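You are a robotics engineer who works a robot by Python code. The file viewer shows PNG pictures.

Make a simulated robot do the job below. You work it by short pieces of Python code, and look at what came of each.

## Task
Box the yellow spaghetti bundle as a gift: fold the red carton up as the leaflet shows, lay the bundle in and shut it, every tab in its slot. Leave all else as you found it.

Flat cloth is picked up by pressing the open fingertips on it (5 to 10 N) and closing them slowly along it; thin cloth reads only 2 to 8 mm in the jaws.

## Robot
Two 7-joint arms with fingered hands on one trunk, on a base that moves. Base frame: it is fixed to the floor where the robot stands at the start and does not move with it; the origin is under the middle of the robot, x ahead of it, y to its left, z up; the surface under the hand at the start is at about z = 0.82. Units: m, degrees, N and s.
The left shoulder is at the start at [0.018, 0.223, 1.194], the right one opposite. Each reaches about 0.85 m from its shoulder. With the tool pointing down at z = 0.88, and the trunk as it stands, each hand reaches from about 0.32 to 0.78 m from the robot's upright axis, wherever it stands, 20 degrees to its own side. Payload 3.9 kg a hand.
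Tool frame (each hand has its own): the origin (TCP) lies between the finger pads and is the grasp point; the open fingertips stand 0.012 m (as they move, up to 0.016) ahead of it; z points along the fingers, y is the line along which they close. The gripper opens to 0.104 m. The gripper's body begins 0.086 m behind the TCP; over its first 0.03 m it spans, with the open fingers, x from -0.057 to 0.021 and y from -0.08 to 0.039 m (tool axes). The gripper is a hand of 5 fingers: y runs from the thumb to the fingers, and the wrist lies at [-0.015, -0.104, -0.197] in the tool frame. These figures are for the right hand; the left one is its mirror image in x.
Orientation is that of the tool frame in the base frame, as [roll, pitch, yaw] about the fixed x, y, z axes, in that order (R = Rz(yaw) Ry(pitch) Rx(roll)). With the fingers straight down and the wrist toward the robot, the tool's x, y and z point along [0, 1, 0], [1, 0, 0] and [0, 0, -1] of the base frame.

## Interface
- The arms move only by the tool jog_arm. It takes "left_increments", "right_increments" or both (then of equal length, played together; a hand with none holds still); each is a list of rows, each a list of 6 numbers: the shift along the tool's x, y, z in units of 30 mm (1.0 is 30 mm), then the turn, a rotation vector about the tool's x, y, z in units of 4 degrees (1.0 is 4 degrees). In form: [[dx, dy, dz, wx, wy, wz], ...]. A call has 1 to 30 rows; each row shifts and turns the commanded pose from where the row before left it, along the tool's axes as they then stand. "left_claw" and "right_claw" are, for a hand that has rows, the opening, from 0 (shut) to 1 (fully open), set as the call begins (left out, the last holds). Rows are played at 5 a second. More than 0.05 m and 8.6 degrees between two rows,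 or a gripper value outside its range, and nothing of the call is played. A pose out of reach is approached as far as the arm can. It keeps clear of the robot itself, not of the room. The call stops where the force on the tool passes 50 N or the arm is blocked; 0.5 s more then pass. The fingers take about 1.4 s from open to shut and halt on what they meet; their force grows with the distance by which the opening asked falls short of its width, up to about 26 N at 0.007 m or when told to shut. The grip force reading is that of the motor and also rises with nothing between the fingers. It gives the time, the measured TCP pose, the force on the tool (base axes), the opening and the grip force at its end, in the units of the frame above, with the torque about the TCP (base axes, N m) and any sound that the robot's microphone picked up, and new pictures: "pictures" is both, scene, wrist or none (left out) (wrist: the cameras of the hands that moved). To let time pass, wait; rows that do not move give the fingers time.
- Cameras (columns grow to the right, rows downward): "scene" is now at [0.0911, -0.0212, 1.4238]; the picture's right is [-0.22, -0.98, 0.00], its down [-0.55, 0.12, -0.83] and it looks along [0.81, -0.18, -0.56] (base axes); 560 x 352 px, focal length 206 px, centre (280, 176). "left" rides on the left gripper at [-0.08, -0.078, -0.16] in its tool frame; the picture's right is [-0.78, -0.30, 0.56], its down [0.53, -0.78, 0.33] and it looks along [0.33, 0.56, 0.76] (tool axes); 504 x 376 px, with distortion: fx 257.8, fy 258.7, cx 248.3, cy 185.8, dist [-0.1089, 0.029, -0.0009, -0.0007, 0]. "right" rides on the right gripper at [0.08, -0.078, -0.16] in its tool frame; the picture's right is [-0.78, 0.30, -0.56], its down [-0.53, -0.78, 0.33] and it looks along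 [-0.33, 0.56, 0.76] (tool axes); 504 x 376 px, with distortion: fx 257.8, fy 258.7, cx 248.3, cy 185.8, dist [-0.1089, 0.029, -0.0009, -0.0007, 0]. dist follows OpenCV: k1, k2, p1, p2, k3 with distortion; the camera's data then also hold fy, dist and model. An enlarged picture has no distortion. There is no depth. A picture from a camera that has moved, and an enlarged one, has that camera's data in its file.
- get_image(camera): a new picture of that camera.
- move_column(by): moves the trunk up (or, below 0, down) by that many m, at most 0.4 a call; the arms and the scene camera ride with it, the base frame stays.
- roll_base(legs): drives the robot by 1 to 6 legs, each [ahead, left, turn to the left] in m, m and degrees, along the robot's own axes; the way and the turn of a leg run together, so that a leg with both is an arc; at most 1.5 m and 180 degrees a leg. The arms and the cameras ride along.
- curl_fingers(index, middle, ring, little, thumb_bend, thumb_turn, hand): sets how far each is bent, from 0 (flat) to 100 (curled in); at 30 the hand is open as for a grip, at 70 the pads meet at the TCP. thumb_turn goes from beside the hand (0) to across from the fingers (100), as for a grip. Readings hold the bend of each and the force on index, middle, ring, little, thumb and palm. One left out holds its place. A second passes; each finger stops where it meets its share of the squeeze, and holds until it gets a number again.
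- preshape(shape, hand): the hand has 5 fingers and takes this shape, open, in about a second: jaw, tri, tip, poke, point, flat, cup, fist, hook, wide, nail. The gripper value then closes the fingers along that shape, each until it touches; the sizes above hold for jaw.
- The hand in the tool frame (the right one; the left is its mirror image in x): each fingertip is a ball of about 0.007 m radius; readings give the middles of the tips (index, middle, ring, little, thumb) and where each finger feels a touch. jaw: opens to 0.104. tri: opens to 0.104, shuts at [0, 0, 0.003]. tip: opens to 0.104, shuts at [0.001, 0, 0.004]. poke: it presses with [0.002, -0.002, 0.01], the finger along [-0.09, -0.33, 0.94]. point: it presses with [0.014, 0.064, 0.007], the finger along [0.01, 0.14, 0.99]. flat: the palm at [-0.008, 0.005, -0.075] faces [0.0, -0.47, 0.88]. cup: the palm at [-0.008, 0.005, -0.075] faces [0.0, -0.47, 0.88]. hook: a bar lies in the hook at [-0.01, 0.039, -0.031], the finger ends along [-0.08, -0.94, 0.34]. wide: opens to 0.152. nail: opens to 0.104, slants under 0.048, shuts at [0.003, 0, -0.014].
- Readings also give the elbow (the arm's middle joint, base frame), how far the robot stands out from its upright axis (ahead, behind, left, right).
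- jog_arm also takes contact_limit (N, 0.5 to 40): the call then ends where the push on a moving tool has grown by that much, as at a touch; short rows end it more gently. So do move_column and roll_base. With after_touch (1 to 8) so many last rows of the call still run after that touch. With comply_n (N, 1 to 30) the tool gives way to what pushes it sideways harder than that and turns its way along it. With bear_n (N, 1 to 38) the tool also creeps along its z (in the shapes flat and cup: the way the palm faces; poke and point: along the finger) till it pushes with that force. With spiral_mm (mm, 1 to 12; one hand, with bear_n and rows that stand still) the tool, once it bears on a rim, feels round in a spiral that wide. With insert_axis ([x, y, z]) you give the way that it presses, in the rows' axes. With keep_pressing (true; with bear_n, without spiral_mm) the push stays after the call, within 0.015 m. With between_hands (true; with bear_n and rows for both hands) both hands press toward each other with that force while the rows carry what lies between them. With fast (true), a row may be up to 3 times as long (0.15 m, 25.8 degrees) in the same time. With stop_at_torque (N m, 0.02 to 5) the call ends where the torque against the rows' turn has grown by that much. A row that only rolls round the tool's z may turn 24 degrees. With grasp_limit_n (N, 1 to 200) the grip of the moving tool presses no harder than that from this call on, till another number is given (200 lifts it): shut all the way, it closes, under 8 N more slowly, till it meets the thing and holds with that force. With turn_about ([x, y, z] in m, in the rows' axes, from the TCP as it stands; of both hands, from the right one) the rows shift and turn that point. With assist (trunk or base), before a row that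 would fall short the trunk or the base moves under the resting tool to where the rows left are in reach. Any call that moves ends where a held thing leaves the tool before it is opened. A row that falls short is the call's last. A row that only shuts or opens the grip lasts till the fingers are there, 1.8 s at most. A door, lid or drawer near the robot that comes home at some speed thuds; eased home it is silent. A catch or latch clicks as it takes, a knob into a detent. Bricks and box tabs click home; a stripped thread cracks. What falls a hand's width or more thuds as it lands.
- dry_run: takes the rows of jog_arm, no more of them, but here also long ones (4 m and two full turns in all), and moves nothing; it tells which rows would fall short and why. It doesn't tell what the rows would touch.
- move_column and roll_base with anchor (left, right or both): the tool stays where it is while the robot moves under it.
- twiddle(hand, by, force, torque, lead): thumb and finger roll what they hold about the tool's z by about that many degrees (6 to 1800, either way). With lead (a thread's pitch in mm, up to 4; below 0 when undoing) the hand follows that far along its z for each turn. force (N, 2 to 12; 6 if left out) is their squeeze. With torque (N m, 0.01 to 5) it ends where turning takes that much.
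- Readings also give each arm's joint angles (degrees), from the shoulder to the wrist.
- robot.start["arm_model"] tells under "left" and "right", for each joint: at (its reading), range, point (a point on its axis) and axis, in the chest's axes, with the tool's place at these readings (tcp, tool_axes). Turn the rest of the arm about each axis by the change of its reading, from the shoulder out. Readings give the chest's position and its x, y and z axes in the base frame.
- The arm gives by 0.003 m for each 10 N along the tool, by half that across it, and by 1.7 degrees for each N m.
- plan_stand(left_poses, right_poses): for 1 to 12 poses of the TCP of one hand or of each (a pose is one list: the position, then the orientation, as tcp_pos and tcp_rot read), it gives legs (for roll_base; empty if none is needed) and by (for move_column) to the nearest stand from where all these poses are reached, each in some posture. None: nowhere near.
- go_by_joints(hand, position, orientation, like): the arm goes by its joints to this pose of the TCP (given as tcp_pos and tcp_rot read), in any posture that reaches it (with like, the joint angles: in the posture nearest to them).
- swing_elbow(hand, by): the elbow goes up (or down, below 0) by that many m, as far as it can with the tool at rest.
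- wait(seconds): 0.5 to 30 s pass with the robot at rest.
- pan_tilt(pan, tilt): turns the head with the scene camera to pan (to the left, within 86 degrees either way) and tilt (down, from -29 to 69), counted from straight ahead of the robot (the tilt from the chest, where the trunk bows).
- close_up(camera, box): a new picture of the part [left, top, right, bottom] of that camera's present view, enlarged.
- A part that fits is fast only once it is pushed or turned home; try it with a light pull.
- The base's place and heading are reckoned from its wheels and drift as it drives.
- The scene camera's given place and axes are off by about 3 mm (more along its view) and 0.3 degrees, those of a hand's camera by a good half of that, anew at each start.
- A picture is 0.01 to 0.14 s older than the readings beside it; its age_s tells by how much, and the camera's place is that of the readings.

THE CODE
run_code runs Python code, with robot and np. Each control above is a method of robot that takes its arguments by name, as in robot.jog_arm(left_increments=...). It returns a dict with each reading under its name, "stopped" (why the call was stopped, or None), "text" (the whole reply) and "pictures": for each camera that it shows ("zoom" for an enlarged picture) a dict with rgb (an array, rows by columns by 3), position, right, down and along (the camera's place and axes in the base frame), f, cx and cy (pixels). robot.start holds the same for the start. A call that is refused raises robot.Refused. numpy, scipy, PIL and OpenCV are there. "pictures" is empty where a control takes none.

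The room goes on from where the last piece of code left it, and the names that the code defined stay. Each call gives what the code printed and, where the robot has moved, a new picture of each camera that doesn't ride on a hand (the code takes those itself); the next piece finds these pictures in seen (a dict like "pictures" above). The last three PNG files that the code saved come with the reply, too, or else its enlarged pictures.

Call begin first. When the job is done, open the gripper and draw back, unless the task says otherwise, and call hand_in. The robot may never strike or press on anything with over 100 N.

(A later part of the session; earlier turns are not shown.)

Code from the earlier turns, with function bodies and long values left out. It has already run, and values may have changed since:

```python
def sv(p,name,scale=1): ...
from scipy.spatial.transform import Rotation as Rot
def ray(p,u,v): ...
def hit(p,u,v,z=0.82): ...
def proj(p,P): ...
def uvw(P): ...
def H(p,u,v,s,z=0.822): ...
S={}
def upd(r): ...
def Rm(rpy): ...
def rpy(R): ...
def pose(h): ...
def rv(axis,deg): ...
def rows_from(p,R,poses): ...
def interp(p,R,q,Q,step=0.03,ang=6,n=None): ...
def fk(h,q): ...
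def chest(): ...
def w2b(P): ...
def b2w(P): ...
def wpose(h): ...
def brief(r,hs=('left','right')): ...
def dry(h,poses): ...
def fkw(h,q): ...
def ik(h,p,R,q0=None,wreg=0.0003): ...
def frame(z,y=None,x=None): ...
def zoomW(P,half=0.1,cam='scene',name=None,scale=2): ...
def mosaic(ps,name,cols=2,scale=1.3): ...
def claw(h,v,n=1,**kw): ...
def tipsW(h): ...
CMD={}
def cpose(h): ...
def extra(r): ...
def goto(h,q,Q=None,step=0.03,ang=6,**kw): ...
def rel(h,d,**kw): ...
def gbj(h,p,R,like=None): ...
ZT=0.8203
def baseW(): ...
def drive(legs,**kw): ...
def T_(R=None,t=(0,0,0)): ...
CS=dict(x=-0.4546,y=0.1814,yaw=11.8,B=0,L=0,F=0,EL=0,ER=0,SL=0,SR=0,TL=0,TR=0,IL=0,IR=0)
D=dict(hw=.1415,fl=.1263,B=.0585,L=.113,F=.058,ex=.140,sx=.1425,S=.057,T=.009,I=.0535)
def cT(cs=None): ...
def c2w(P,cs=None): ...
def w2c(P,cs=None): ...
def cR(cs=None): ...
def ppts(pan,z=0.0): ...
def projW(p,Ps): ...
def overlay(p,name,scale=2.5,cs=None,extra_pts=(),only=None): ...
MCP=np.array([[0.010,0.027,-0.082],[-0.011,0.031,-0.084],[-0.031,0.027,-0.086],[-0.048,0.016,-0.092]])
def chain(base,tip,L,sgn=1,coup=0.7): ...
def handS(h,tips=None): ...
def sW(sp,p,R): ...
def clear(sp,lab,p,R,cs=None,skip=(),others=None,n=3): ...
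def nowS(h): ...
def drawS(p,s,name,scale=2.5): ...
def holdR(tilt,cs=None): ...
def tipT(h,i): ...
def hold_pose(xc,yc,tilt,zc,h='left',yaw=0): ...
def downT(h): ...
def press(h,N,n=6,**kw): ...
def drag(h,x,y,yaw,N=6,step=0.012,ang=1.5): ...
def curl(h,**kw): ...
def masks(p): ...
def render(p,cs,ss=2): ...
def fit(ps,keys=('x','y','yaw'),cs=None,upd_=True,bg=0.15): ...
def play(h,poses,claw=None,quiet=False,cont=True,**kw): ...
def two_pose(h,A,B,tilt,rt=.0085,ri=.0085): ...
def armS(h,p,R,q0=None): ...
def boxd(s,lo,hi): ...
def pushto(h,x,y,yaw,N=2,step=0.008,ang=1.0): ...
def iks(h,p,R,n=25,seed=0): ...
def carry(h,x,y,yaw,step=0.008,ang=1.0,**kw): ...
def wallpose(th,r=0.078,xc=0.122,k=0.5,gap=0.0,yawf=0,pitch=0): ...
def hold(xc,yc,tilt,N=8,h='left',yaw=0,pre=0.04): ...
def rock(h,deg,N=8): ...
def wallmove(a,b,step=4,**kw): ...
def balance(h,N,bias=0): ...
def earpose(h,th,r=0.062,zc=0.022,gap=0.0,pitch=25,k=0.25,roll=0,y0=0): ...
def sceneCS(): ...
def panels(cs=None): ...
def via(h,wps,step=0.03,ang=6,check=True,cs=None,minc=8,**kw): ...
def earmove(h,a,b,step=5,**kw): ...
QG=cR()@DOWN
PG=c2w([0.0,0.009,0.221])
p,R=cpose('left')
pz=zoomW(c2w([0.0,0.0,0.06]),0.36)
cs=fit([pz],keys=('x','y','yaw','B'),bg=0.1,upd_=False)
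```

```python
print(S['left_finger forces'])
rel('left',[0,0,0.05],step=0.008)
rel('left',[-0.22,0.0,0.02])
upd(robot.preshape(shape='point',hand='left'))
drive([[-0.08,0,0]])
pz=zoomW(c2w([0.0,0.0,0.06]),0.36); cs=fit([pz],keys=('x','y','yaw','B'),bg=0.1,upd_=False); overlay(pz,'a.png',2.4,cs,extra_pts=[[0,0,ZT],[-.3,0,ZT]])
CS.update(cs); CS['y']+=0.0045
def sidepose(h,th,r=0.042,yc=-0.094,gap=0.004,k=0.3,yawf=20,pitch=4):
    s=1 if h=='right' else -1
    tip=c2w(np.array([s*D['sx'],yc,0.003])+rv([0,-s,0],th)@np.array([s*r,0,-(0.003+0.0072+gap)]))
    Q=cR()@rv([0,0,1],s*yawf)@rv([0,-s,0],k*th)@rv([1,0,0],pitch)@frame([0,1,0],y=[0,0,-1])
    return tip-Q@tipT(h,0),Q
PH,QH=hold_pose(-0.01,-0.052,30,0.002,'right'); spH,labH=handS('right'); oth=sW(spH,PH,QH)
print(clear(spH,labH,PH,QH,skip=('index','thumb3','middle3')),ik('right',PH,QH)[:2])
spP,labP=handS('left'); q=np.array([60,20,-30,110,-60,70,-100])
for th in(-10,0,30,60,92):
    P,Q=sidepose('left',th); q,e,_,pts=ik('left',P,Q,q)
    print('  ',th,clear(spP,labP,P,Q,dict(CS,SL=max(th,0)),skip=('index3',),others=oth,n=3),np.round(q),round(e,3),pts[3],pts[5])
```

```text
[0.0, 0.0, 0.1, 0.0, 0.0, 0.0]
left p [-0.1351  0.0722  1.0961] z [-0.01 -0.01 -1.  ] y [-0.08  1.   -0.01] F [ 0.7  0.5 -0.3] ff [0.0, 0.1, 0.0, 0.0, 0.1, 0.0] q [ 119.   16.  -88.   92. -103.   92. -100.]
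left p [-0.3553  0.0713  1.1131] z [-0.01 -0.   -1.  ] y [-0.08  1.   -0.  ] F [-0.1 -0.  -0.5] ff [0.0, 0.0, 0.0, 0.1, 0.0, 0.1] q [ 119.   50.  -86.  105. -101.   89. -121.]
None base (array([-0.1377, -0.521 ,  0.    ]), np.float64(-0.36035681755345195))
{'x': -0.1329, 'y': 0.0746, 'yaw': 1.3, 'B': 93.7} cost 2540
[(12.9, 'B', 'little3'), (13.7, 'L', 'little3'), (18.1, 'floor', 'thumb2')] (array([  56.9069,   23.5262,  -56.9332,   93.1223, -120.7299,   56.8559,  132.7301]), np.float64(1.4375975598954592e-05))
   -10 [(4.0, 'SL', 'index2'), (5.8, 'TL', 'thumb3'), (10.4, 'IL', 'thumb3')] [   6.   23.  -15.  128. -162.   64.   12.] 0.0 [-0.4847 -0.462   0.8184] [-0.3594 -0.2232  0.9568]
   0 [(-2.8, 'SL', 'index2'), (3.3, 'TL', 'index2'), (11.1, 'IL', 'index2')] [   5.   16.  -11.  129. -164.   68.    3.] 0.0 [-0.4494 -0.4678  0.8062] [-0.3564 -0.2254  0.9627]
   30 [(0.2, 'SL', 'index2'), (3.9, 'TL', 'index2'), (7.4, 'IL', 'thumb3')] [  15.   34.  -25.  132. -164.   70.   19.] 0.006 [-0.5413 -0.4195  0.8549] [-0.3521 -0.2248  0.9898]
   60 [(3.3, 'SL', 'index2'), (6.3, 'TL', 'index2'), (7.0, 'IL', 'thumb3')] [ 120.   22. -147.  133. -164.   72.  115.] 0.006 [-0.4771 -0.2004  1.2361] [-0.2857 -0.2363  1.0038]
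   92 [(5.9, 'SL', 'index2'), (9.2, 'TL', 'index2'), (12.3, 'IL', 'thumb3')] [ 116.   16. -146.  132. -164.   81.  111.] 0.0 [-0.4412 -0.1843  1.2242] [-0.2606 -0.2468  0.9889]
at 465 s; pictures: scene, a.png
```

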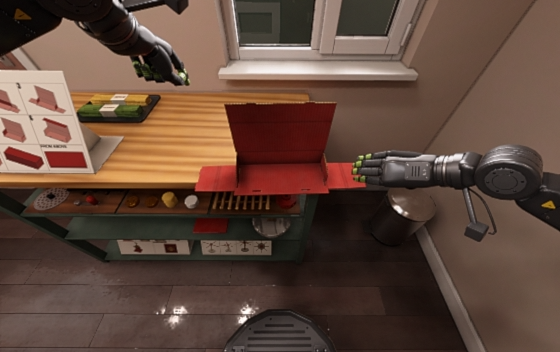

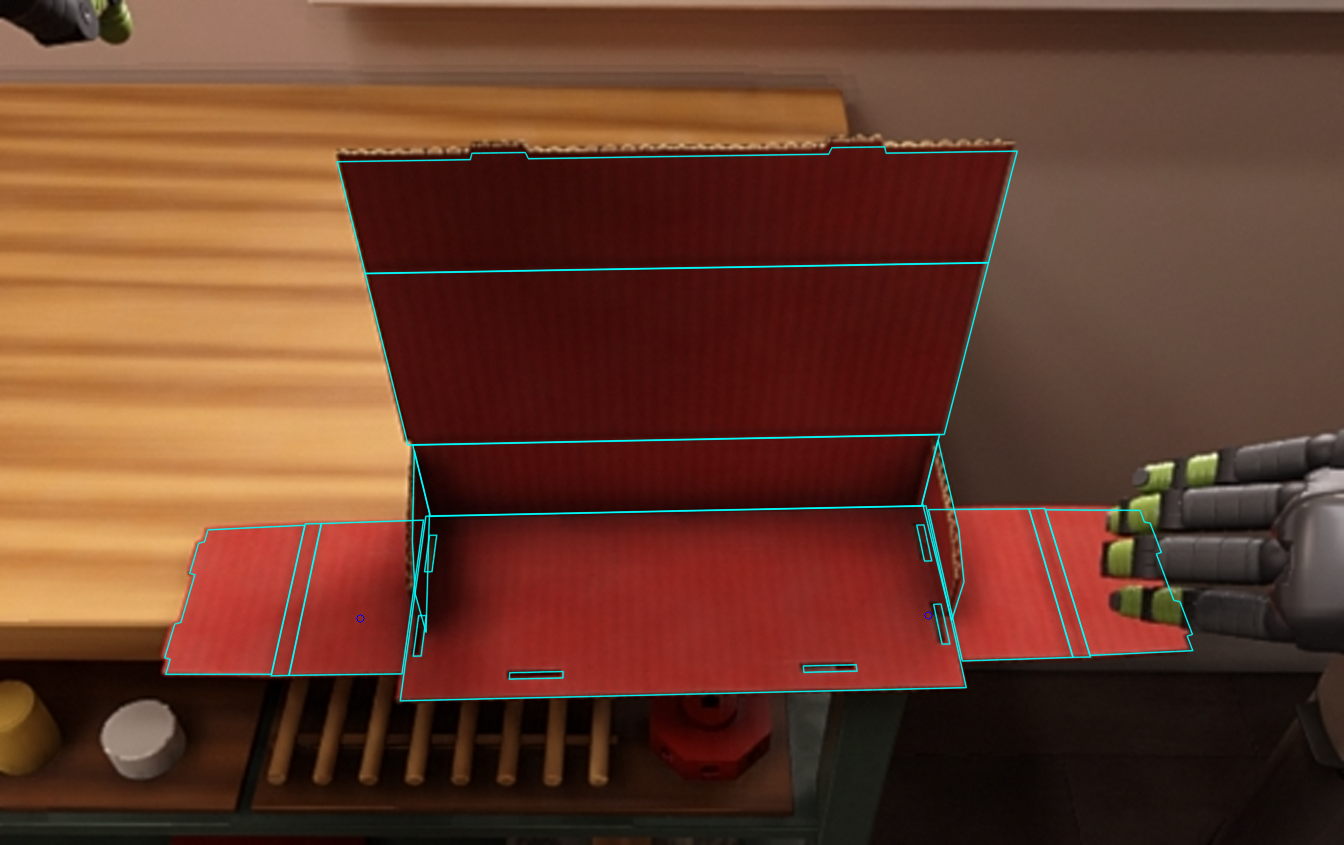

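```python
PH,QH=hold_pose(-0.005,-0.054,35,0.002,'right')
via('right',[([0.05,-0.06,0.96],QH),(PH+[0,-0.04,0.09],QH)])
hold(-0.005,-0.054,35,N=14,h='right',pre=0.03); balance('right',16,2)
curl('left',index=0); upd(robot.wait(seconds=1)); print(S['left_fingertips'],S['left_bend'])
```

```text
min clear (52.6, 'L', 'little3') at 9 / 10
right p [-0.1405 -0.012   0.9242] z [-0.04  0.57 -0.82] y [-1.   -0.02  0.04] F [ 1.3  0.2 -0.1] ff [0.0, 0.1, 0.1, 0.1, 0.0, 0.1] q [  61.   27.  -53.  110. -125.   67.  145.]
right p [-0.1408  0.0274  0.8307] z [-0.04  0.58 -0.81] y [-1.   -0.01  0.04] F [ 0.1 -0.4 14.2] ff [5.5, 0.1, 0.0, 0.0, 8.4, 0.0] q [  54.   25.  -57.   97. -127.   54.  134.]
right p [-0.1404  0.0282  0.833 ] z [-0.05  0.58 -0.81] y [-1.   -0.02  0.05] F [-2.4 -1.2 15. ] ff [8.6, 0.1, 0.1, 0.1, 6.4, 0.0] q [  54.   25.  -57.   97. -127.   53.  133.]
left fingers [8.0, 100.0, 100.0, 100.0, 99.0, 87.0] [[-0.0113, 0.0873, -0.0134], [0.009, -0.0082, -0.0568], [0.0248, -0.01, -0.0614], [0.0373, -0.0103, -0.0671], [-0.0182, 0.0309, -0.0267]] [0.0, 0.1, 0.1, 0.0, 0.1, 0.0]
[[-0.0095, 0.0864, -0.0137], [0.009, -0.0082, -0.0568], [0.0248, -0.01, -0.0614], [0.0373, -0.0103, -0.0671], [-0.0182, 0.0309, -0.0267]] [8.0, 100.0, 100.0, 100.0, 99.0, 87.0]
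at 481 s; pictures: scene
```

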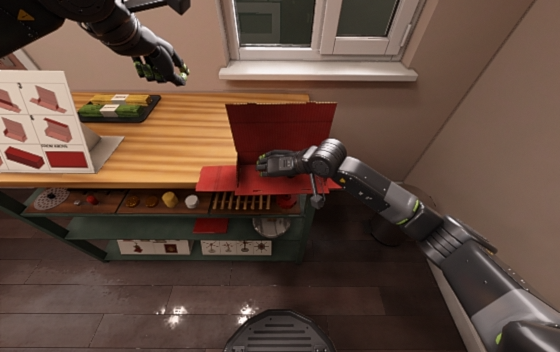

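```python
def rodR(h,d,palm):
    s=1 if h=='right' else -1
    df=tipT(h,0)-MCP[0]*[s,1,1]; df/=np.linalg.norm(df)
    A=frame(df,y=[0,-0.755,0.656]); B=frame(d,y=palm); return B@A.T
def rodpose(h,tipc,d,palm):
    Q=cR()@rodR(h,d,palm); return c2w(tipc)-Q@tipT(h,0),Q
def backpose(th,r=0.10):
    tip=np.array([-0.115,0,0.003])+rv([1,0,0],th)@np.array([0,r,0.008])
    return rodpose('left',tip,[0.55,0.7,-0.45],[0,0,-1])
spP,labP=handS('left'); oth=nowS('right'); q=None
for th in(110,94,76):
    P,Q=backpose(th); q,e,_,pts=ik('left',P,Q,q)
    print('  ',th,clear(spP,labP,P,Q,dict(CS,B=min(th,94)),skip=('index3',),others=oth,n=3),np.round(q),round(e,3),pts[3],pts[5])
def sidepose(h,th,r=0.044,yc=-0.092,gap=0.0,k=0.3,yawf=20,up=8):
    s=1 if h=='right' else -1
    tip=np.array([s*D['sx'],yc,0.003])+rv([0,-s,0],th)@np.array([s*r,0,-(0.003+0.008+gap)])
    Rk=rv([0,0,1],s*yawf)@rv([0,-s,0],k*th)@rv([1,0,0],up*(1-th/90))
    return rodpose(h,tip,Rk@[0,1,0],Rk@[0,0,-1])
for th in(-10,0,30,60,92):
    P,Q=sidepose('left',th); q,e,_,pts=ik('left',P,Q,q)
    print('  ',th,clear(spP,labP,P,Q,dict(CS,SL=max(th,0)),skip=('index3',),others=oth,n=3),np.round(q),round(e,3),pts[3],pts[5])
P,Q=sidepose('left',0); o=iks('left',P,Q,10)
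```

```text
110 [(26.7, 'EL', 'thumb3'), (39.6, 'L', 'index2'), (56.4, 'other', 'index2')] [  72.   64.  -84.  117. -139.   28. -141.] 0.0 [-0.648  -0.3346  1.0597] [-0.4152 -0.1463  1.0124]
   94 [(12.4, 'L', 'index2'), (29.3, 'EL', 'thumb2'), (46.7, 'B', 'index2')] [  81.   61.  -92.  112. -134.   25. -141.] 0.0 [-0.6401 -0.3151  1.0784] [-0.4158 -0.1196  1.0203]
   76 [(14.6, 'EL', 'thumb3'), (14.6, 'L', 'index2'), (43.7, 'B', 'index2')] [  89.   57. -100.  105. -130.   20. -143.] 0.0 [-0.627  -0.2928  1.0958] [-0.4165 -0.0883  1.0201]
   -10 [(10.3, 'SL', 'index2'), (12.6, 'TL', 'index2'), (18.0, 'IL', 'index2')] [  -7.   26.  -16.   96. -164.  -18. -172.] 0.001 [-0.5006 -0.5317  0.8256] [-0.4199 -0.2524  0.7395]
   0 [(2.6, 'SL', 'index2'), (4.5, 'TL', 'index2'), (11.0, 'IL', 'index2')] [  -8.   28.  -15.   98. -164.  -16. -172.] 0.002 [-0.5136 -0.531   0.8319] [-0.4303 -0.2505  0.7528]
   30 [(4.8, 'SL', 'index2'), (7.1, 'TL', 'index2'), (13.4, 'IL', 'index2')] [  -8.   35.  -15.  105. -164.   -7. -172.] 0.006 [-0.5491 -0.5258  0.8523] [-0.4516 -0.244   0.7979]
   60 [(6.1, 'SL', 'index2'), (9.5, 'TL', 'index2'), (16.0, 'IL', 'index2')] [  -6.   42.  -15.  112. -164.    2. -172.] 0.012 [-0.5786 -0.5126  0.8736] [-0.4576 -0.236   0.846 ]
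   92 [(6.3, 'SL', 'index2'), (11.4, 'TL', 'index2'), (18.4, 'IL', 'index2')] [   0.   48.  -19.  119. -164.   14. -172.] 0.018 [-0.6034 -0.4866  0.8961] [-0.4488 -0.2259  0.8938]
   [ -0.  41. -34.  99.  65.  27. -32.] elbow [-0.571 -0.493  0.866]
   [ 22.  53. -69.  99. -92. -47. 140.] elbow [-0.615 -0.418  0.92 ]
at 481 s; pictures: none, as the robot has not moved
```

```python
goto('left',[-0.33,-0.10,1.10])
P,Q=backpose(110); P2=P+[-0.04,-0.03,0.16]; q,e,_,pts=ik('left',P2,Q,[72,64,-84,117,41,-28,39]); print(q,e,P2,pts[5])
gbj('left',P2,Q,q)
via('left',[(P,Q)])
play('left',[backpose(t) for t in np.linspace(110,78,11)],contact_limit=4); print(S.get('left_touch'))
play('left',[backpose(t) for t in np.linspace(78,110,8)])
pz=zoomW(c2w([0.0,0.0,0.09]),0.36); cs=fit([pz],keys=('x','y','yaw','B'),bg=0.1,upd_=False); overlay(pz,'a.png',2,cs)
```

```text
left p [-0.3315 -0.0998  1.102 ] z [-0. -0. -1.] y [-0.08  1.    0.  ] F [ 0.2  0.4 -0.1] ff [0.1, 0.1, 0.0, 0.0, 0.0, 0.0] q [ 121.   53.  -83.  123.  -97.   95. -107.]
[ 70.5312  71.0681 -51.4163 124.6609  76.2807 -49.9827  18.185 ] 1.615284191667436e-05 [-0.3396 -0.0493  1.0292] [-0.455  -0.1764  1.1724]
left p [-0.3401 -0.0494  1.0287] z [ 0.23  0.3  -0.92] y [0.55 0.74 0.38] F [-0.6  0.6  0.2] ff [0.0, 0.0, 0.0, 0.0, 0.0, 0.0] q [ 72.  72. -53. 125.  76. -49.  18.]
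min clear (26.4, 'EL', 'thumb3') at 5 / 6
left p [-0.3006 -0.0196  0.869 ] z [ 0.23  0.3  -0.92] y [0.55 0.74 0.38] F [-0.6 -0.3 -0.3] ff [0.0, 0.0, 0.1, 0.0, 0.0, 0.0] q [ 52.  61. -60. 118.  47. -35.  26.]
left p [-0.3009  0.036   0.8796] z [ 0.23  0.31 -0.92] y [0.56 0.74 0.38] F [-0.4 -1.3 -1. ] ff [0.6, 0.0, 0.1, 0.0, 0.1, 0.0] q [ 59.  55. -62. 106.  57. -35.  16.]
[[-0.0082, 0.0973, -0.0161], None, None, None, None]
left p [-0.3023 -0.0217  0.8692] z [ 0.2   0.27 -0.94] y [0.56 0.76 0.33] F [ 0.  -0.3  0.2] ff [0.0, 0.0, 0.0, 0.0, 0.1, 0.0] q [ 55.  60. -60. 118.  50. -40.  25.]
{'x': -0.1334, 'y': 0.062, 'yaw': 0.8, 'B': 76.4} cost 3508
at 496 s; pictures: scene, a.png
```

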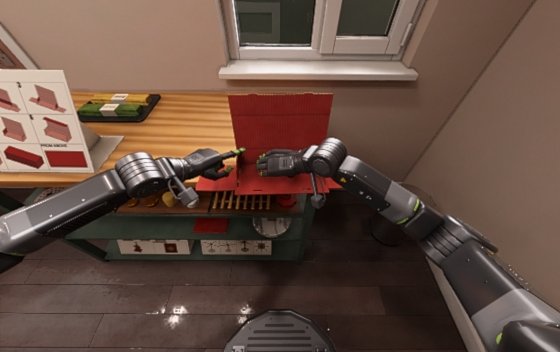

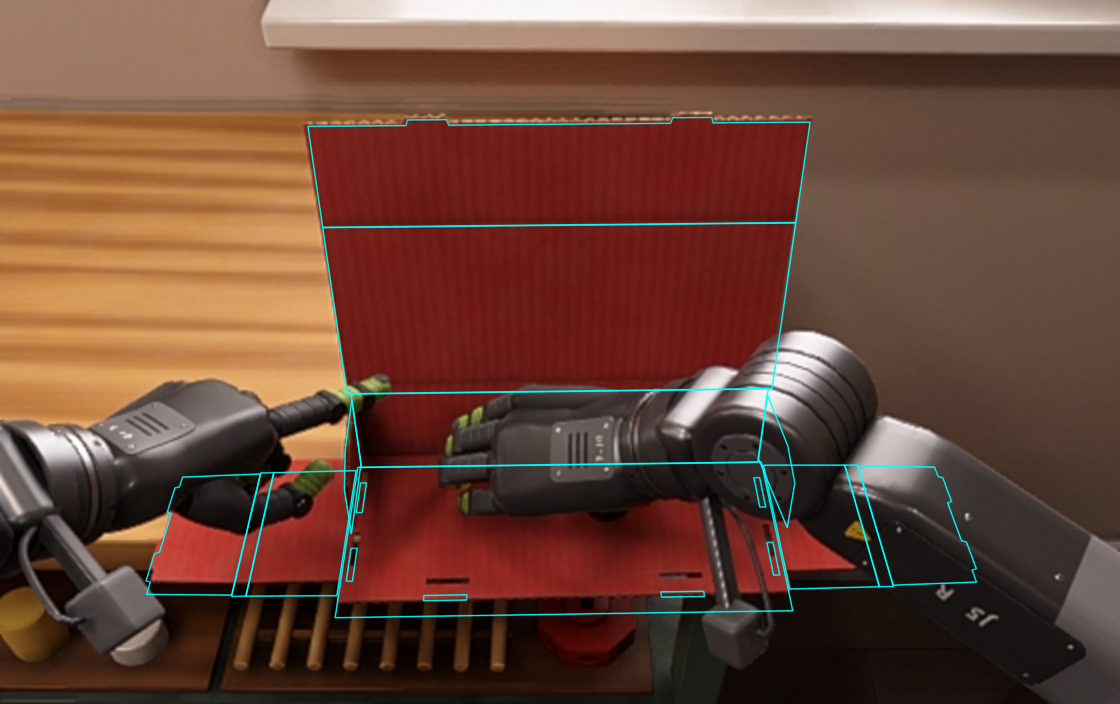

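```python
c0=sceneCS(); c0['B']=84
cs=fit([pz],keys=('B','L'),cs=c0,bg=0.0,upd_=False); overlay(pz,'a.png',2,cs)
p=robot.get_image(camera='left')['pictures']['left']; overlay(p,'b.png',2,dict(CS,B=cs['B'],L=cs['L']))
```

```text
{'B': 77.1, 'L': 5.8} cost 1730
at 498 s; pictures: a.png, b.png
```

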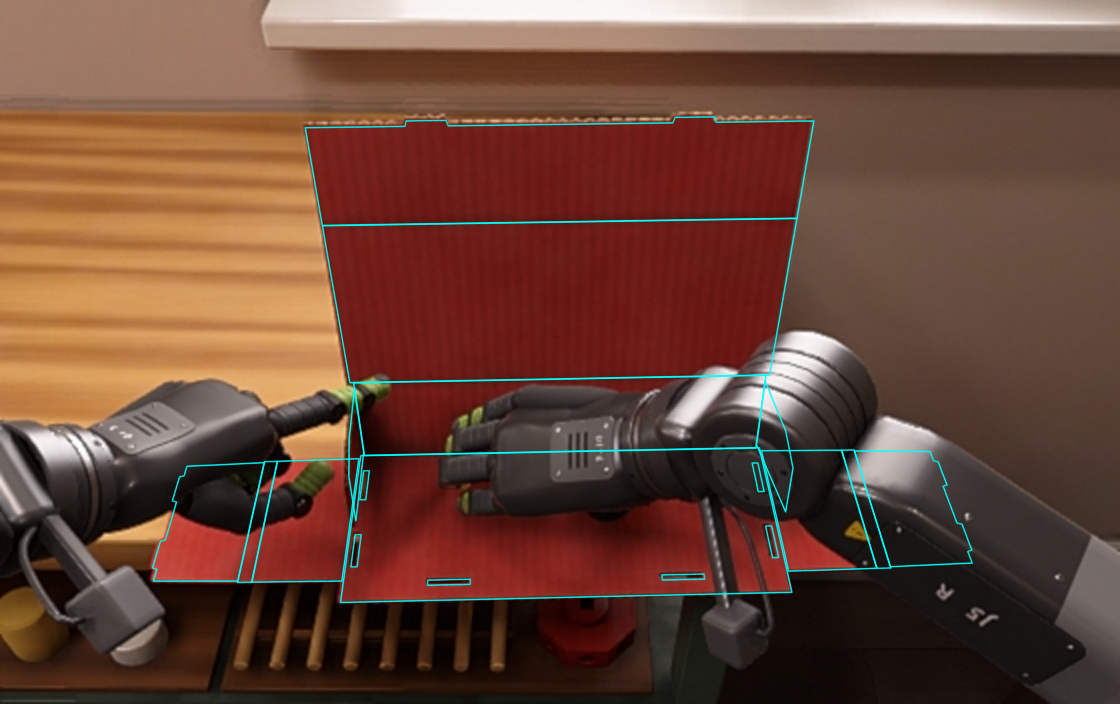

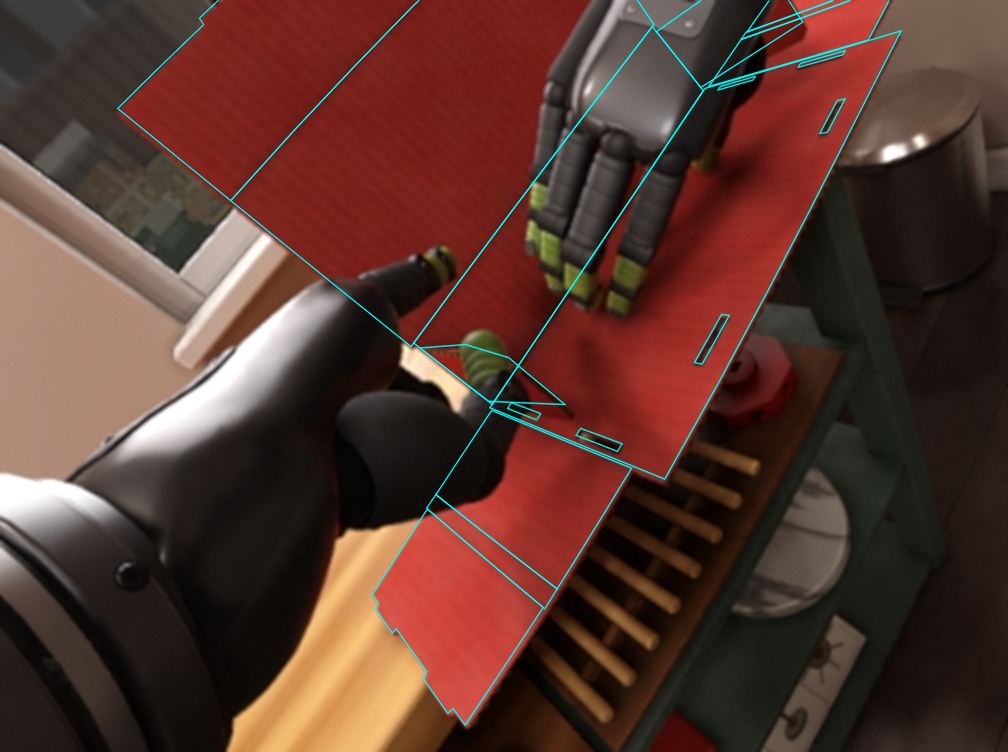

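```python
CS.update(B=80,L=2)
P,Q=sidepose('left',0,gap=0.010); print(P)
p0,R0=cpose('left')
via('left',[(p0+[-0.03,-0.10,0.01],R0),(P+[-0.03,-0.07,0.03],Q),(P+[-0.02,-0.05,0.0],Q)])
goto('left',P,Q,step=0.006,contact_limit=3)
p=robot.get_image(camera='left')['pictures']['left']; overlay(p,'b.png',2)
```

```text
[-0.3426 -0.0578  0.7153]
min clear (29.0, 'EL', 'index3') at 0 / 12
left p [-0.3626 -0.108   0.7155] z [ 0.22  0.72 -0.66] y [0.2  0.63 0.75] F [-0.   0.6 -0.7] ff [0.0, 0.0, 0.1, 0.1, 0.0, 0.0] q [-11.  49. -32. 108. -99. -28. 134.]
left p [-0.3427 -0.0575  0.7157] z [ 0.22  0.72 -0.66] y [0.19 0.63 0.75] F [-0.1 -0.8  0. ] ff [0.0, 0.0, 0.1, 0.0, 0.1, 0.0] q [ -3.  41. -32. 103. -95. -20. 128.]
at 506 s; pictures: scene, b.png
```

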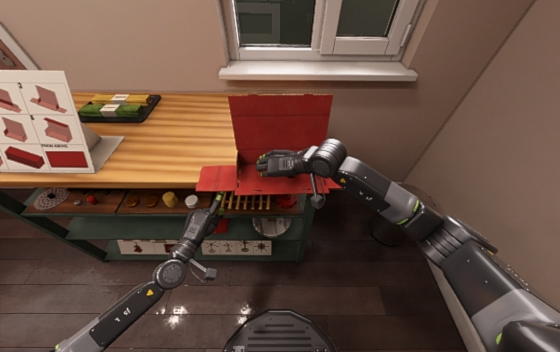

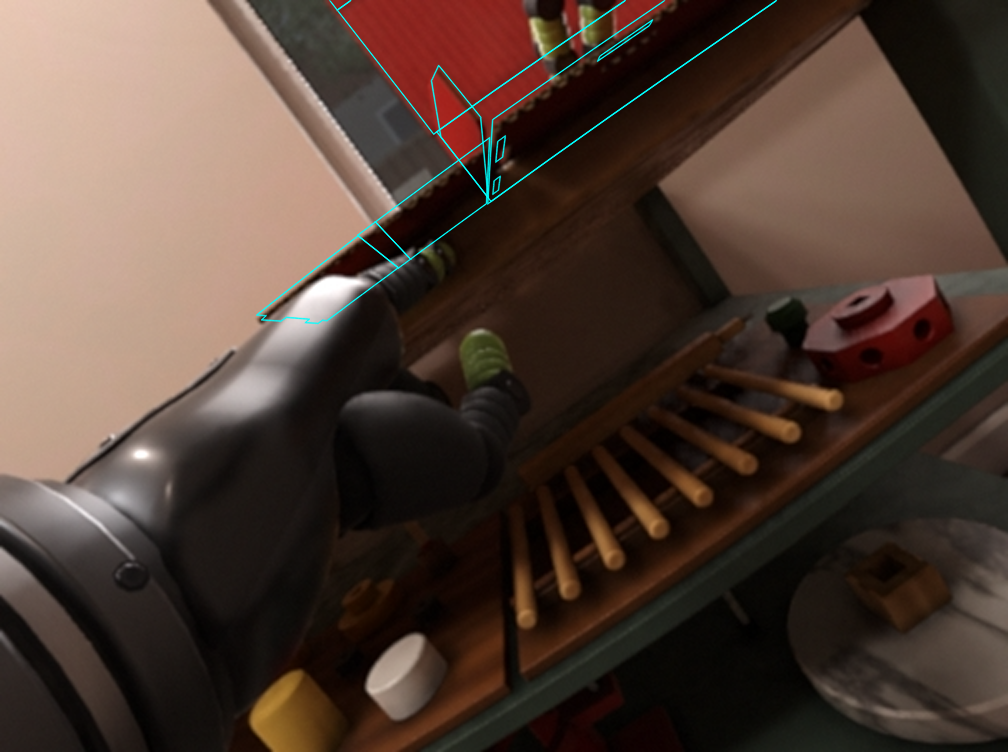

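```python
def sidemove(h,a,b,step=4,**kw):
    n=max(1,int(np.ceil(abs(b-a)/step)))
    return play(h,[sidepose(h,t) for t in np.linspace(a,b,n+1)],**kw)
r=dry('left',[sidepose('left',t) for t in np.linspace(0,94,20)])
if 'would fall short' not in r['text']:
    sidemove('left',0,45); print(S.get('left_touch'),S['right_finger forces'])
    sidemove('left',45,88,step=3); print(S.get('left_touch'),S['right_finger forces'])
    CS['SL']=88
    pz=zoomW(c2w([-0.12,-0.04,0.05]),0.2); overlay(pz,'a.png',2,sceneCS())
    p=robot.get_image(camera='left')['pictures']['left']; overlay(p,'b.png',2)
```

```text
every row is in reach
left fingertips at the last pose, as now bent (base frame): [[1.102, -0.659, 0.865], [1.013, -0.717, 0.841], [1.0, -0.713, 0.85], [0.99, -0.71, 0.859], [1.063, -0.693, 0.831]]
left p [-0.3564 -0.0544  0.7697] z [ 0.06  0.74 -0.67] y [0.37 0.61 0.7 ] F [-1.7  1.2 -1.5] ff [2.3, 0.0, 0.1, 0.1, 0.0, 0.0] q [  0.  50. -34. 115. -60. -25.  87.]
[[-0.0156, 0.0979, -0.0283], None, None, None, None] [9.8, 0.0, 0.0, 0.0, 6.5, 0.1]
left p [-0.3471 -0.0544  0.8006] z [-0.11  0.74 -0.66] y [0.51 0.62 0.6 ] F [-1.8  1.1 -0.4] ff [1.5, 0.1, 0.0, 0.0, 0.0, 0.0] q [ 11.  55. -45. 123. -41. -39.  60.]
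[[-0.0152, 0.1029, -0.0227], None, None, None, None] [9.9, 0.0, 0.0, 0.1, 6.5, 0.0]
at 516 s; pictures: scene, a.png, b.png
```

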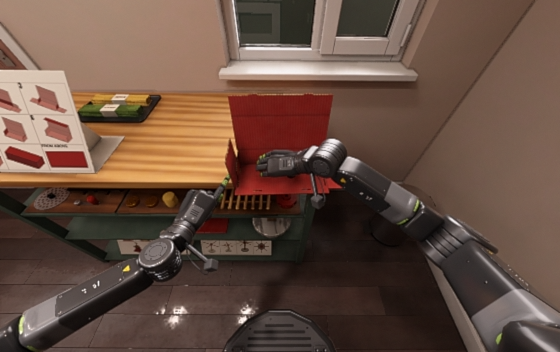

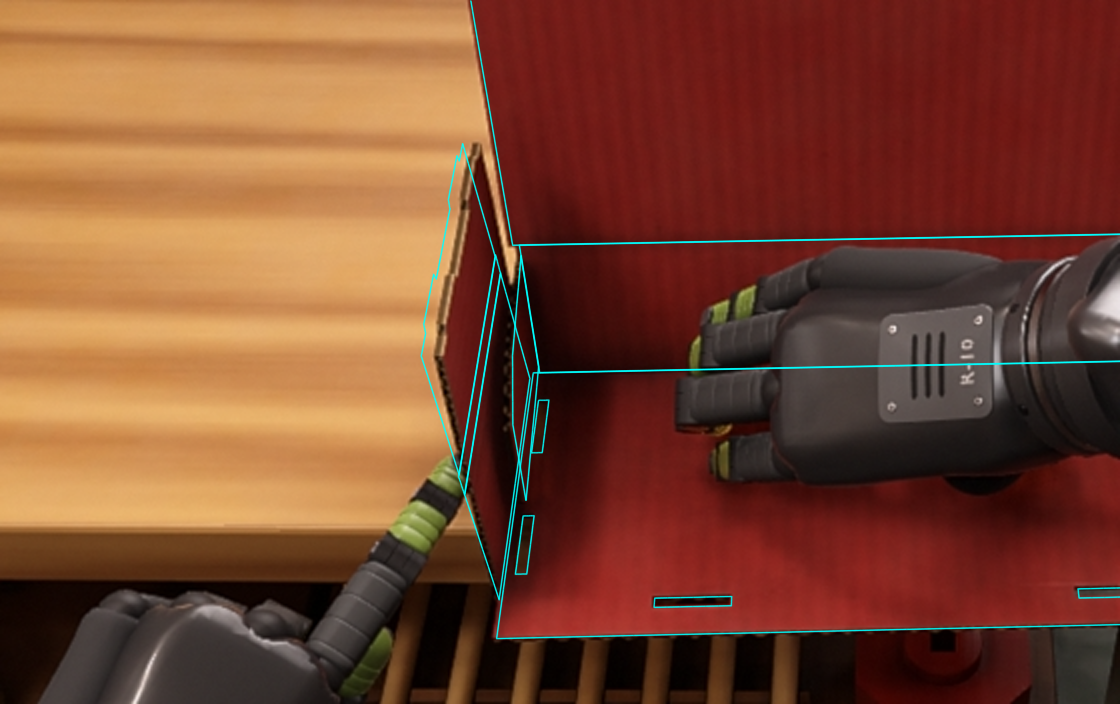

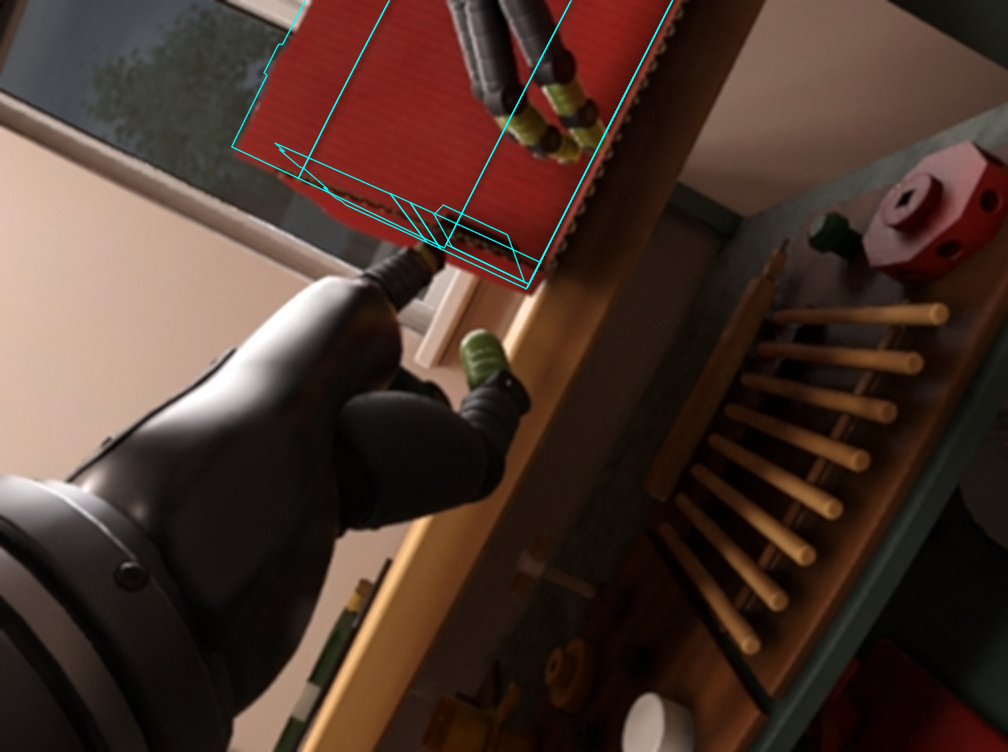

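```python
upd(robot.wait(seconds=1))
sidemove('left',88,40)
P,Q=cpose('left'); goto('left',P+[-0.03,-0.05,0.0],Q)
pz=zoomW(c2w([-0.12,-0.04,0.05]),0.2)
c0=sceneCS(); c0['SL']=60
cs=fit([pz],keys=('SL',),cs=c0,bg=0.0,upd_=False); overlay(pz,'a.png',2,cs)
```

```text
left p [-0.3573 -0.0562  0.7645] z [ 0.05  0.72 -0.69] y [0.34 0.64 0.69] F [ 0.3  0.2 -0.1] ff [0.0, 0.0, 0.0, 0.0, 0.1, 0.0] q [  1.  50. -36. 115. -58. -28.  86.]
left p [-0.388  -0.1052  0.7635] z [ 0.06  0.72 -0.69] y [0.34 0.63 0.7 ] F [-0.3  0.8 -0.9] ff [0.1, 0.0, 0.0, 0.1, 0.1, 0.0] q [-14.  55. -26. 120. -70. -28.  99.]
{'SL': 63.5} cost 3796
at 524 s; pictures: scene, a.png
```

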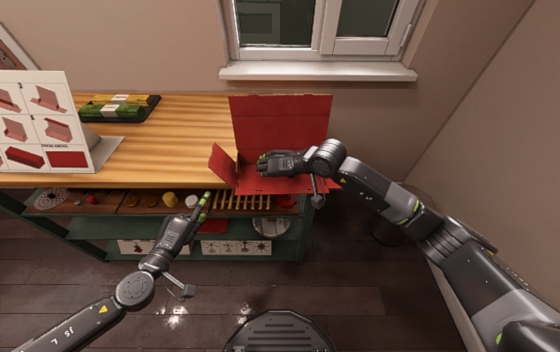

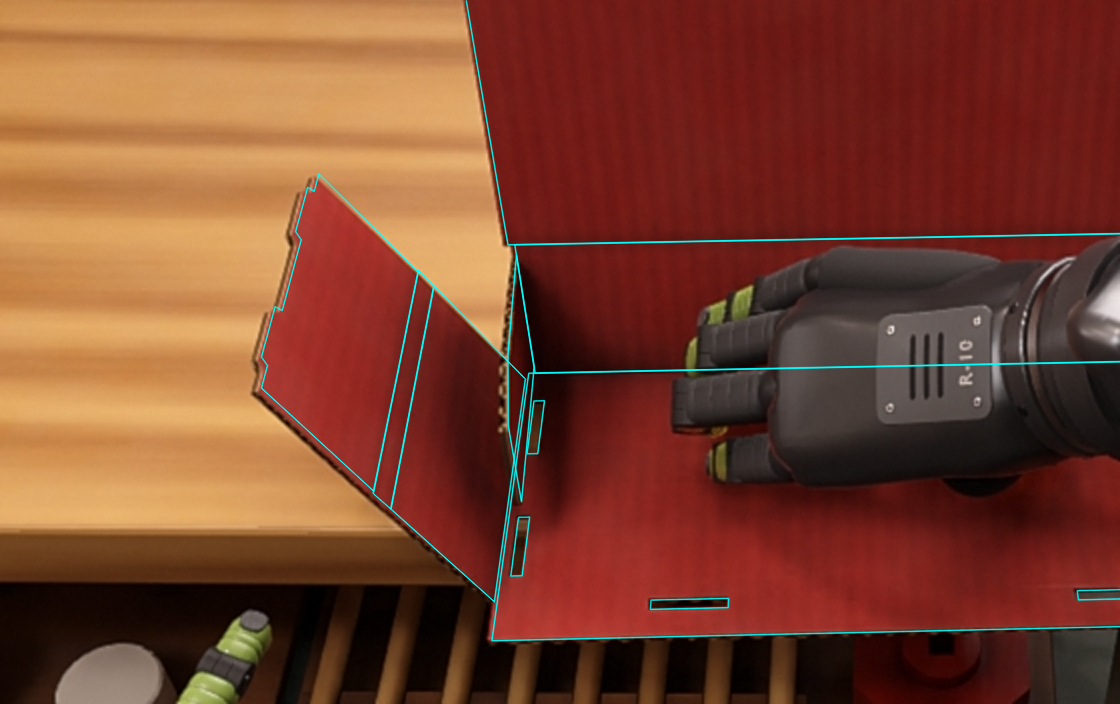

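```python
CS.update(SL=63.5,EL=92)
CMD.pop('right',None); rel('right',[0,-0.02,0.035],step=0.015,quiet=True); rel('right',[0,-0.05,0.06],quiet=True); rel('right',[0.24,-0.02,0.0])
upd(robot.preshape(shape='point',hand='right')); curl('right',index=0)
rel('left',[-0.02,-0.06,0.05],quiet=True)
upd(robot.preshape(shape='jaw',hand='left')); upd(robot.wait(seconds=0.5))
PH,QH=hold_pose(0.015,-0.054,35,0.002,'left'); spH,labH=handS('left')
print(clear(spH,labH,PH,QH,skip=('index','thumb3','middle3')))
p0,R0=cpose('left')
via('left',[([-0.36,-0.16,0.93],R0),(PH+[-0.05,-0.13,0.12],QH),(PH+[0,-0.03,0.07],QH)])
pz=zoomW(c2w([0.0,0.0,0.06]),0.36); overlay(pz,'a.png',2,sceneCS())
```

```text
right p [ 0.1007 -0.0622  0.9201] z [-0.04  0.57 -0.82] y [-1.   -0.02  0.03] F [-0.9  0.1 -1.1] ff [0.0, 0.0, 0.0, 0.0, 0.0, 0.1] q [ 41.  69. -34. 119. -88.  53. 114.]
right fingers [3.0, 100.0, 100.0, 99.0, 100.0, 87.0] [[0.0108, 0.0922, -0.0192], [-0.0102, -0.0072, -0.0584], [-0.0247, -0.0091, -0.0615], [-0.0363, -0.011, -0.0651], [0.0177, 0.0304, -0.0277]] [0.1, 0.1, 0.0, 0.0, 0.1, 0.1]
[(17.0, 'floor', 'thumb2'), (20.0, 'table', 'thumb2'), (28.1, 'B', 'ring3')]
min clear (63.4, 'ER', 'middle3') at 21 / 22
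left hand would fall short: row 3, 4, 5, 7, 10 (row 3: joint 4 at its end (1 is at the shoulder); short by 0.01 m and 0.0 degrees; another posture of the arm reaches the last pose; with assist the robot looks for a place from which the rows are in reach)
left fingertips at the last pose, as now bent (base frame): [[1.318, -0.724, 0.901], [1.323, -0.711, 0.91], [1.327, -0.701, 0.923], [1.323, -0.696, 0.946], [1.207, -0.683, 0.901]]
Traceback (most recent call last):
  File "code75", line 10, in <module>
    via('left',[([-0.36,-0.16,0.93],R0),(PH+[-0.05,-0.13,0.12],QH),(PH+[0,-0.03,0.07],QH)])
    ~~~^^^^^^^^^^^^^^^^^^^^^^^^^^^^^^^^^^^^^^^^^^^^^^^^^^^^^^^^^^^^^^^^^^^^^^^^^^^^^^^^^^^^
  File "code59", line 12, in via
    if 'would fall short' in t: print(t); raise RuntimeError('short')
                                          ^^^^^^^^^^^^^^^^^^^^^^^^^^^
RuntimeError: short
at 538 s; pictures: scene
```

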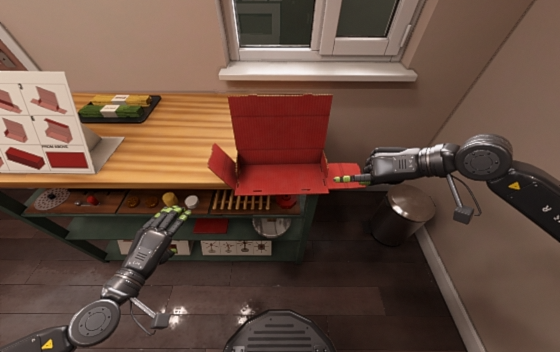

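```python
p0,R0=cpose('left'); print(p0)
Rmid=R0@Rot.from_rotvec(0.45*Rot.from_matrix(R0.T@QH).as_rotvec()).as_matrix()
via('left',[([-0.38,-0.125,0.89],Rmid),([-0.30,-0.09,0.97],QH),(PH+[0,-0.03,0.09],QH)])
hold(0.015,-0.054,35,N=14,h='left',pre=0.03); balance('left',16,2)
P,Q=sidepose('right',0,gap=0.010); print(P); o=iks('right',P,Q,8)
```

```text
[-0.4079 -0.166   0.8134]
min clear (34.9, 'IL', 'thumb3') at 14 / 20
left p [-0.1163 -0.0032  0.9253] z [ 0.02  0.57 -0.82] y [1.   0.03 0.04] F [ 0.3 -0.1  0.5] ff [0.0, 0.0, 0.1, 0.0, 0.0, 0.0] q [ 64.  25. -57. 108.  52. -66. -30.]
left p [-0.1139  0.0271  0.8332] z [ 0.01  0.58 -0.82] y [1.   0.02 0.04] F [-1.2  0.5 13.9] ff [5.0, 0.0, 0.1, 0.0, 7.7, 0.0] q [ 56.  23. -61.  96.  48. -53. -38.]
left p [-0.1155  0.0265  0.833 ] z [ 0.02  0.58 -0.81] y [1.   0.02 0.04] F [ 0.1  0.1 15.5] ff [8.7, 0.1, 0.0, 0.0, 7.4, 0.0] q [ 56.  23. -60.  97.  48. -53. -38.]
[ 0.0834 -0.0491  0.7142]
   [ -5.  37. -20. 100.  53.   8. -23.] elbow [ 0.275 -0.519  0.856]
   [ 13.  54. -54. 100. -88. -30. 136.] elbow [ 0.341 -0.448  0.921]
   [  -7.   33.  -16.  100. -160.   -5. -172.] elbow [ 0.259 -0.527  0.846]
at 556 s; pictures: scene
```

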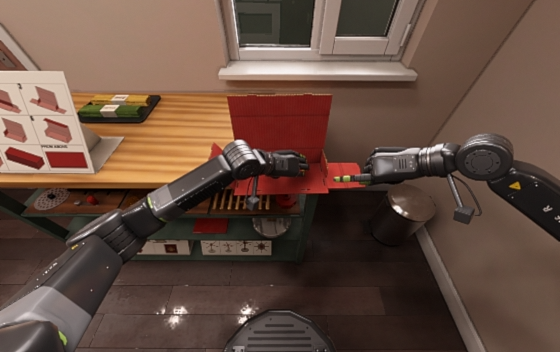

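```python
p0,R0=cpose('right'); print(p0)
via('right',[(p0+[0.06,-0.05,0.0],R0),(P+[0.05,-0.08,0.06],Q),(P+[0.02,-0.05,0.0],Q)])
goto('right',P,Q,step=0.006,contact_limit=3)
r=dry('right',[sidepose('right',t) for t in np.linspace(0,94,20)])
if 'would fall short' not in r['text']:
    sidemove('right',0,45); print(S.get('right_touch'),S['left_finger forces'])
    sidemove('right',45,87,step=3); print(S.get('right_touch'),S['left_finger forces'])
    CS['SR']=89
    pz=zoomW(c2w([0.12,-0.04,0.05]),0.2); overlay(pz,'a.png',2,sceneCS())
```

```text
[ 0.0993 -0.0634  0.9286]
min clear (30.6, 'SR', 'index3') at 18 / 19
right p [ 0.1072 -0.0996  0.7086] z [-0.24  0.68 -0.69] y [-0.24  0.65  0.73] F [ 0.1 -0.4  0.4] ff [0.1, 0.1, 0.0, 0.0, 0.0, 0.1] q [  47.   64. -107.  105.  101.   56.  -38.]
right p [ 0.0866 -0.0496  0.7085] z [-0.24  0.68 -0.69] y [-0.24  0.65  0.72] F [ 0.6  0.3 -0.1] ff [0.1, 0.0, 0.0, 0.0, 0.1, 0.0] q [  50.   58. -103.  100.  106.   51.  -40.]
every row is in reach
right fingertips at the last pose, as now bent (base frame): [[1.389, -0.755, 0.866], [1.428, -0.855, 0.842], [1.441, -0.859, 0.85], [1.451, -0.862, 0.857], [1.403, -0.806, 0.828]]
right p [ 0.1005 -0.0468  0.76  ] z [-0.06  0.69 -0.72] y [-0.41  0.64  0.65] F [ 1.8 -0.  -1.6] ff [2.6, 0.0, 0.0, 0.0, 0.1, 0.0] q [  57.   65. -104.  112.  120.   48.  -66.]
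[[0.0147, 0.1006, -0.0304], None, None, None, None] [10.1, 0.0, 0.0, 0.0, 6.1, 0.0]
right p [ 0.0905 -0.0451  0.793 ] z [ 0.08  0.71 -0.7 ] y [-0.55  0.61  0.57] F [ 2.1  0.2 -0.2] ff [2.3, 0.0, 0.0, 0.0, 0.0, 0.0] q [  62.   65. -105.  120.  134.   50.  -90.]
[[0.0156, 0.0982, -0.0156], None, None, None, None] [9.8, 0.0, 0.1, 0.0, 6.3, 0.0]
at 572 s; pictures: scene, a.png
```

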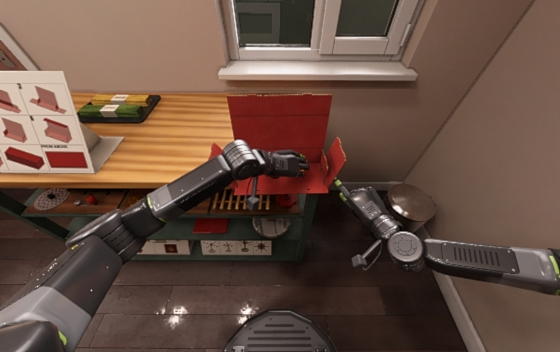

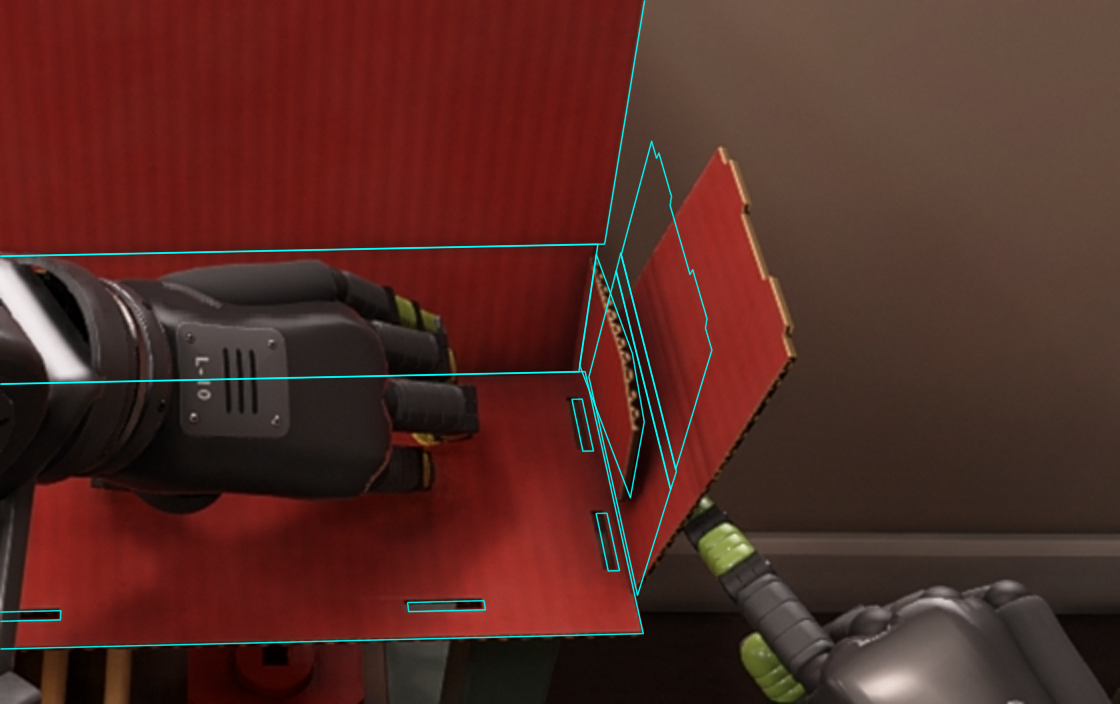

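```python
print(S['right_fingertips'][0],S['right_bend'],w2c(tipsW('right')[0]))
P,Q=sidepose('right',87); print(P,cpose('right')[0],wpose('right')[0],w2c(P+Q@tipT('right',0)))
p=robot.get_image(camera='right')['pictures']['right']; overlay(p,'b.png',2,dict(CS,SR=73))
p=robot.get_image(camera='left')['pictures']['left']; overlay(p,'a.png',2,dict(CS,SR=73))
```

```text
[0.0109, 0.0897, -0.0167] [5.0, 100.0, 100.0, 99.0, 100.0, 87.0] [ 0.1615 -0.0888  0.0303]
[ 0.0832 -0.04    0.8026] [ 0.0866 -0.0468  0.7986] [ 0.0905 -0.0451  0.793 ] [ 0.1558 -0.092   0.0464]
at 575 s; pictures: b.png, a.png
```

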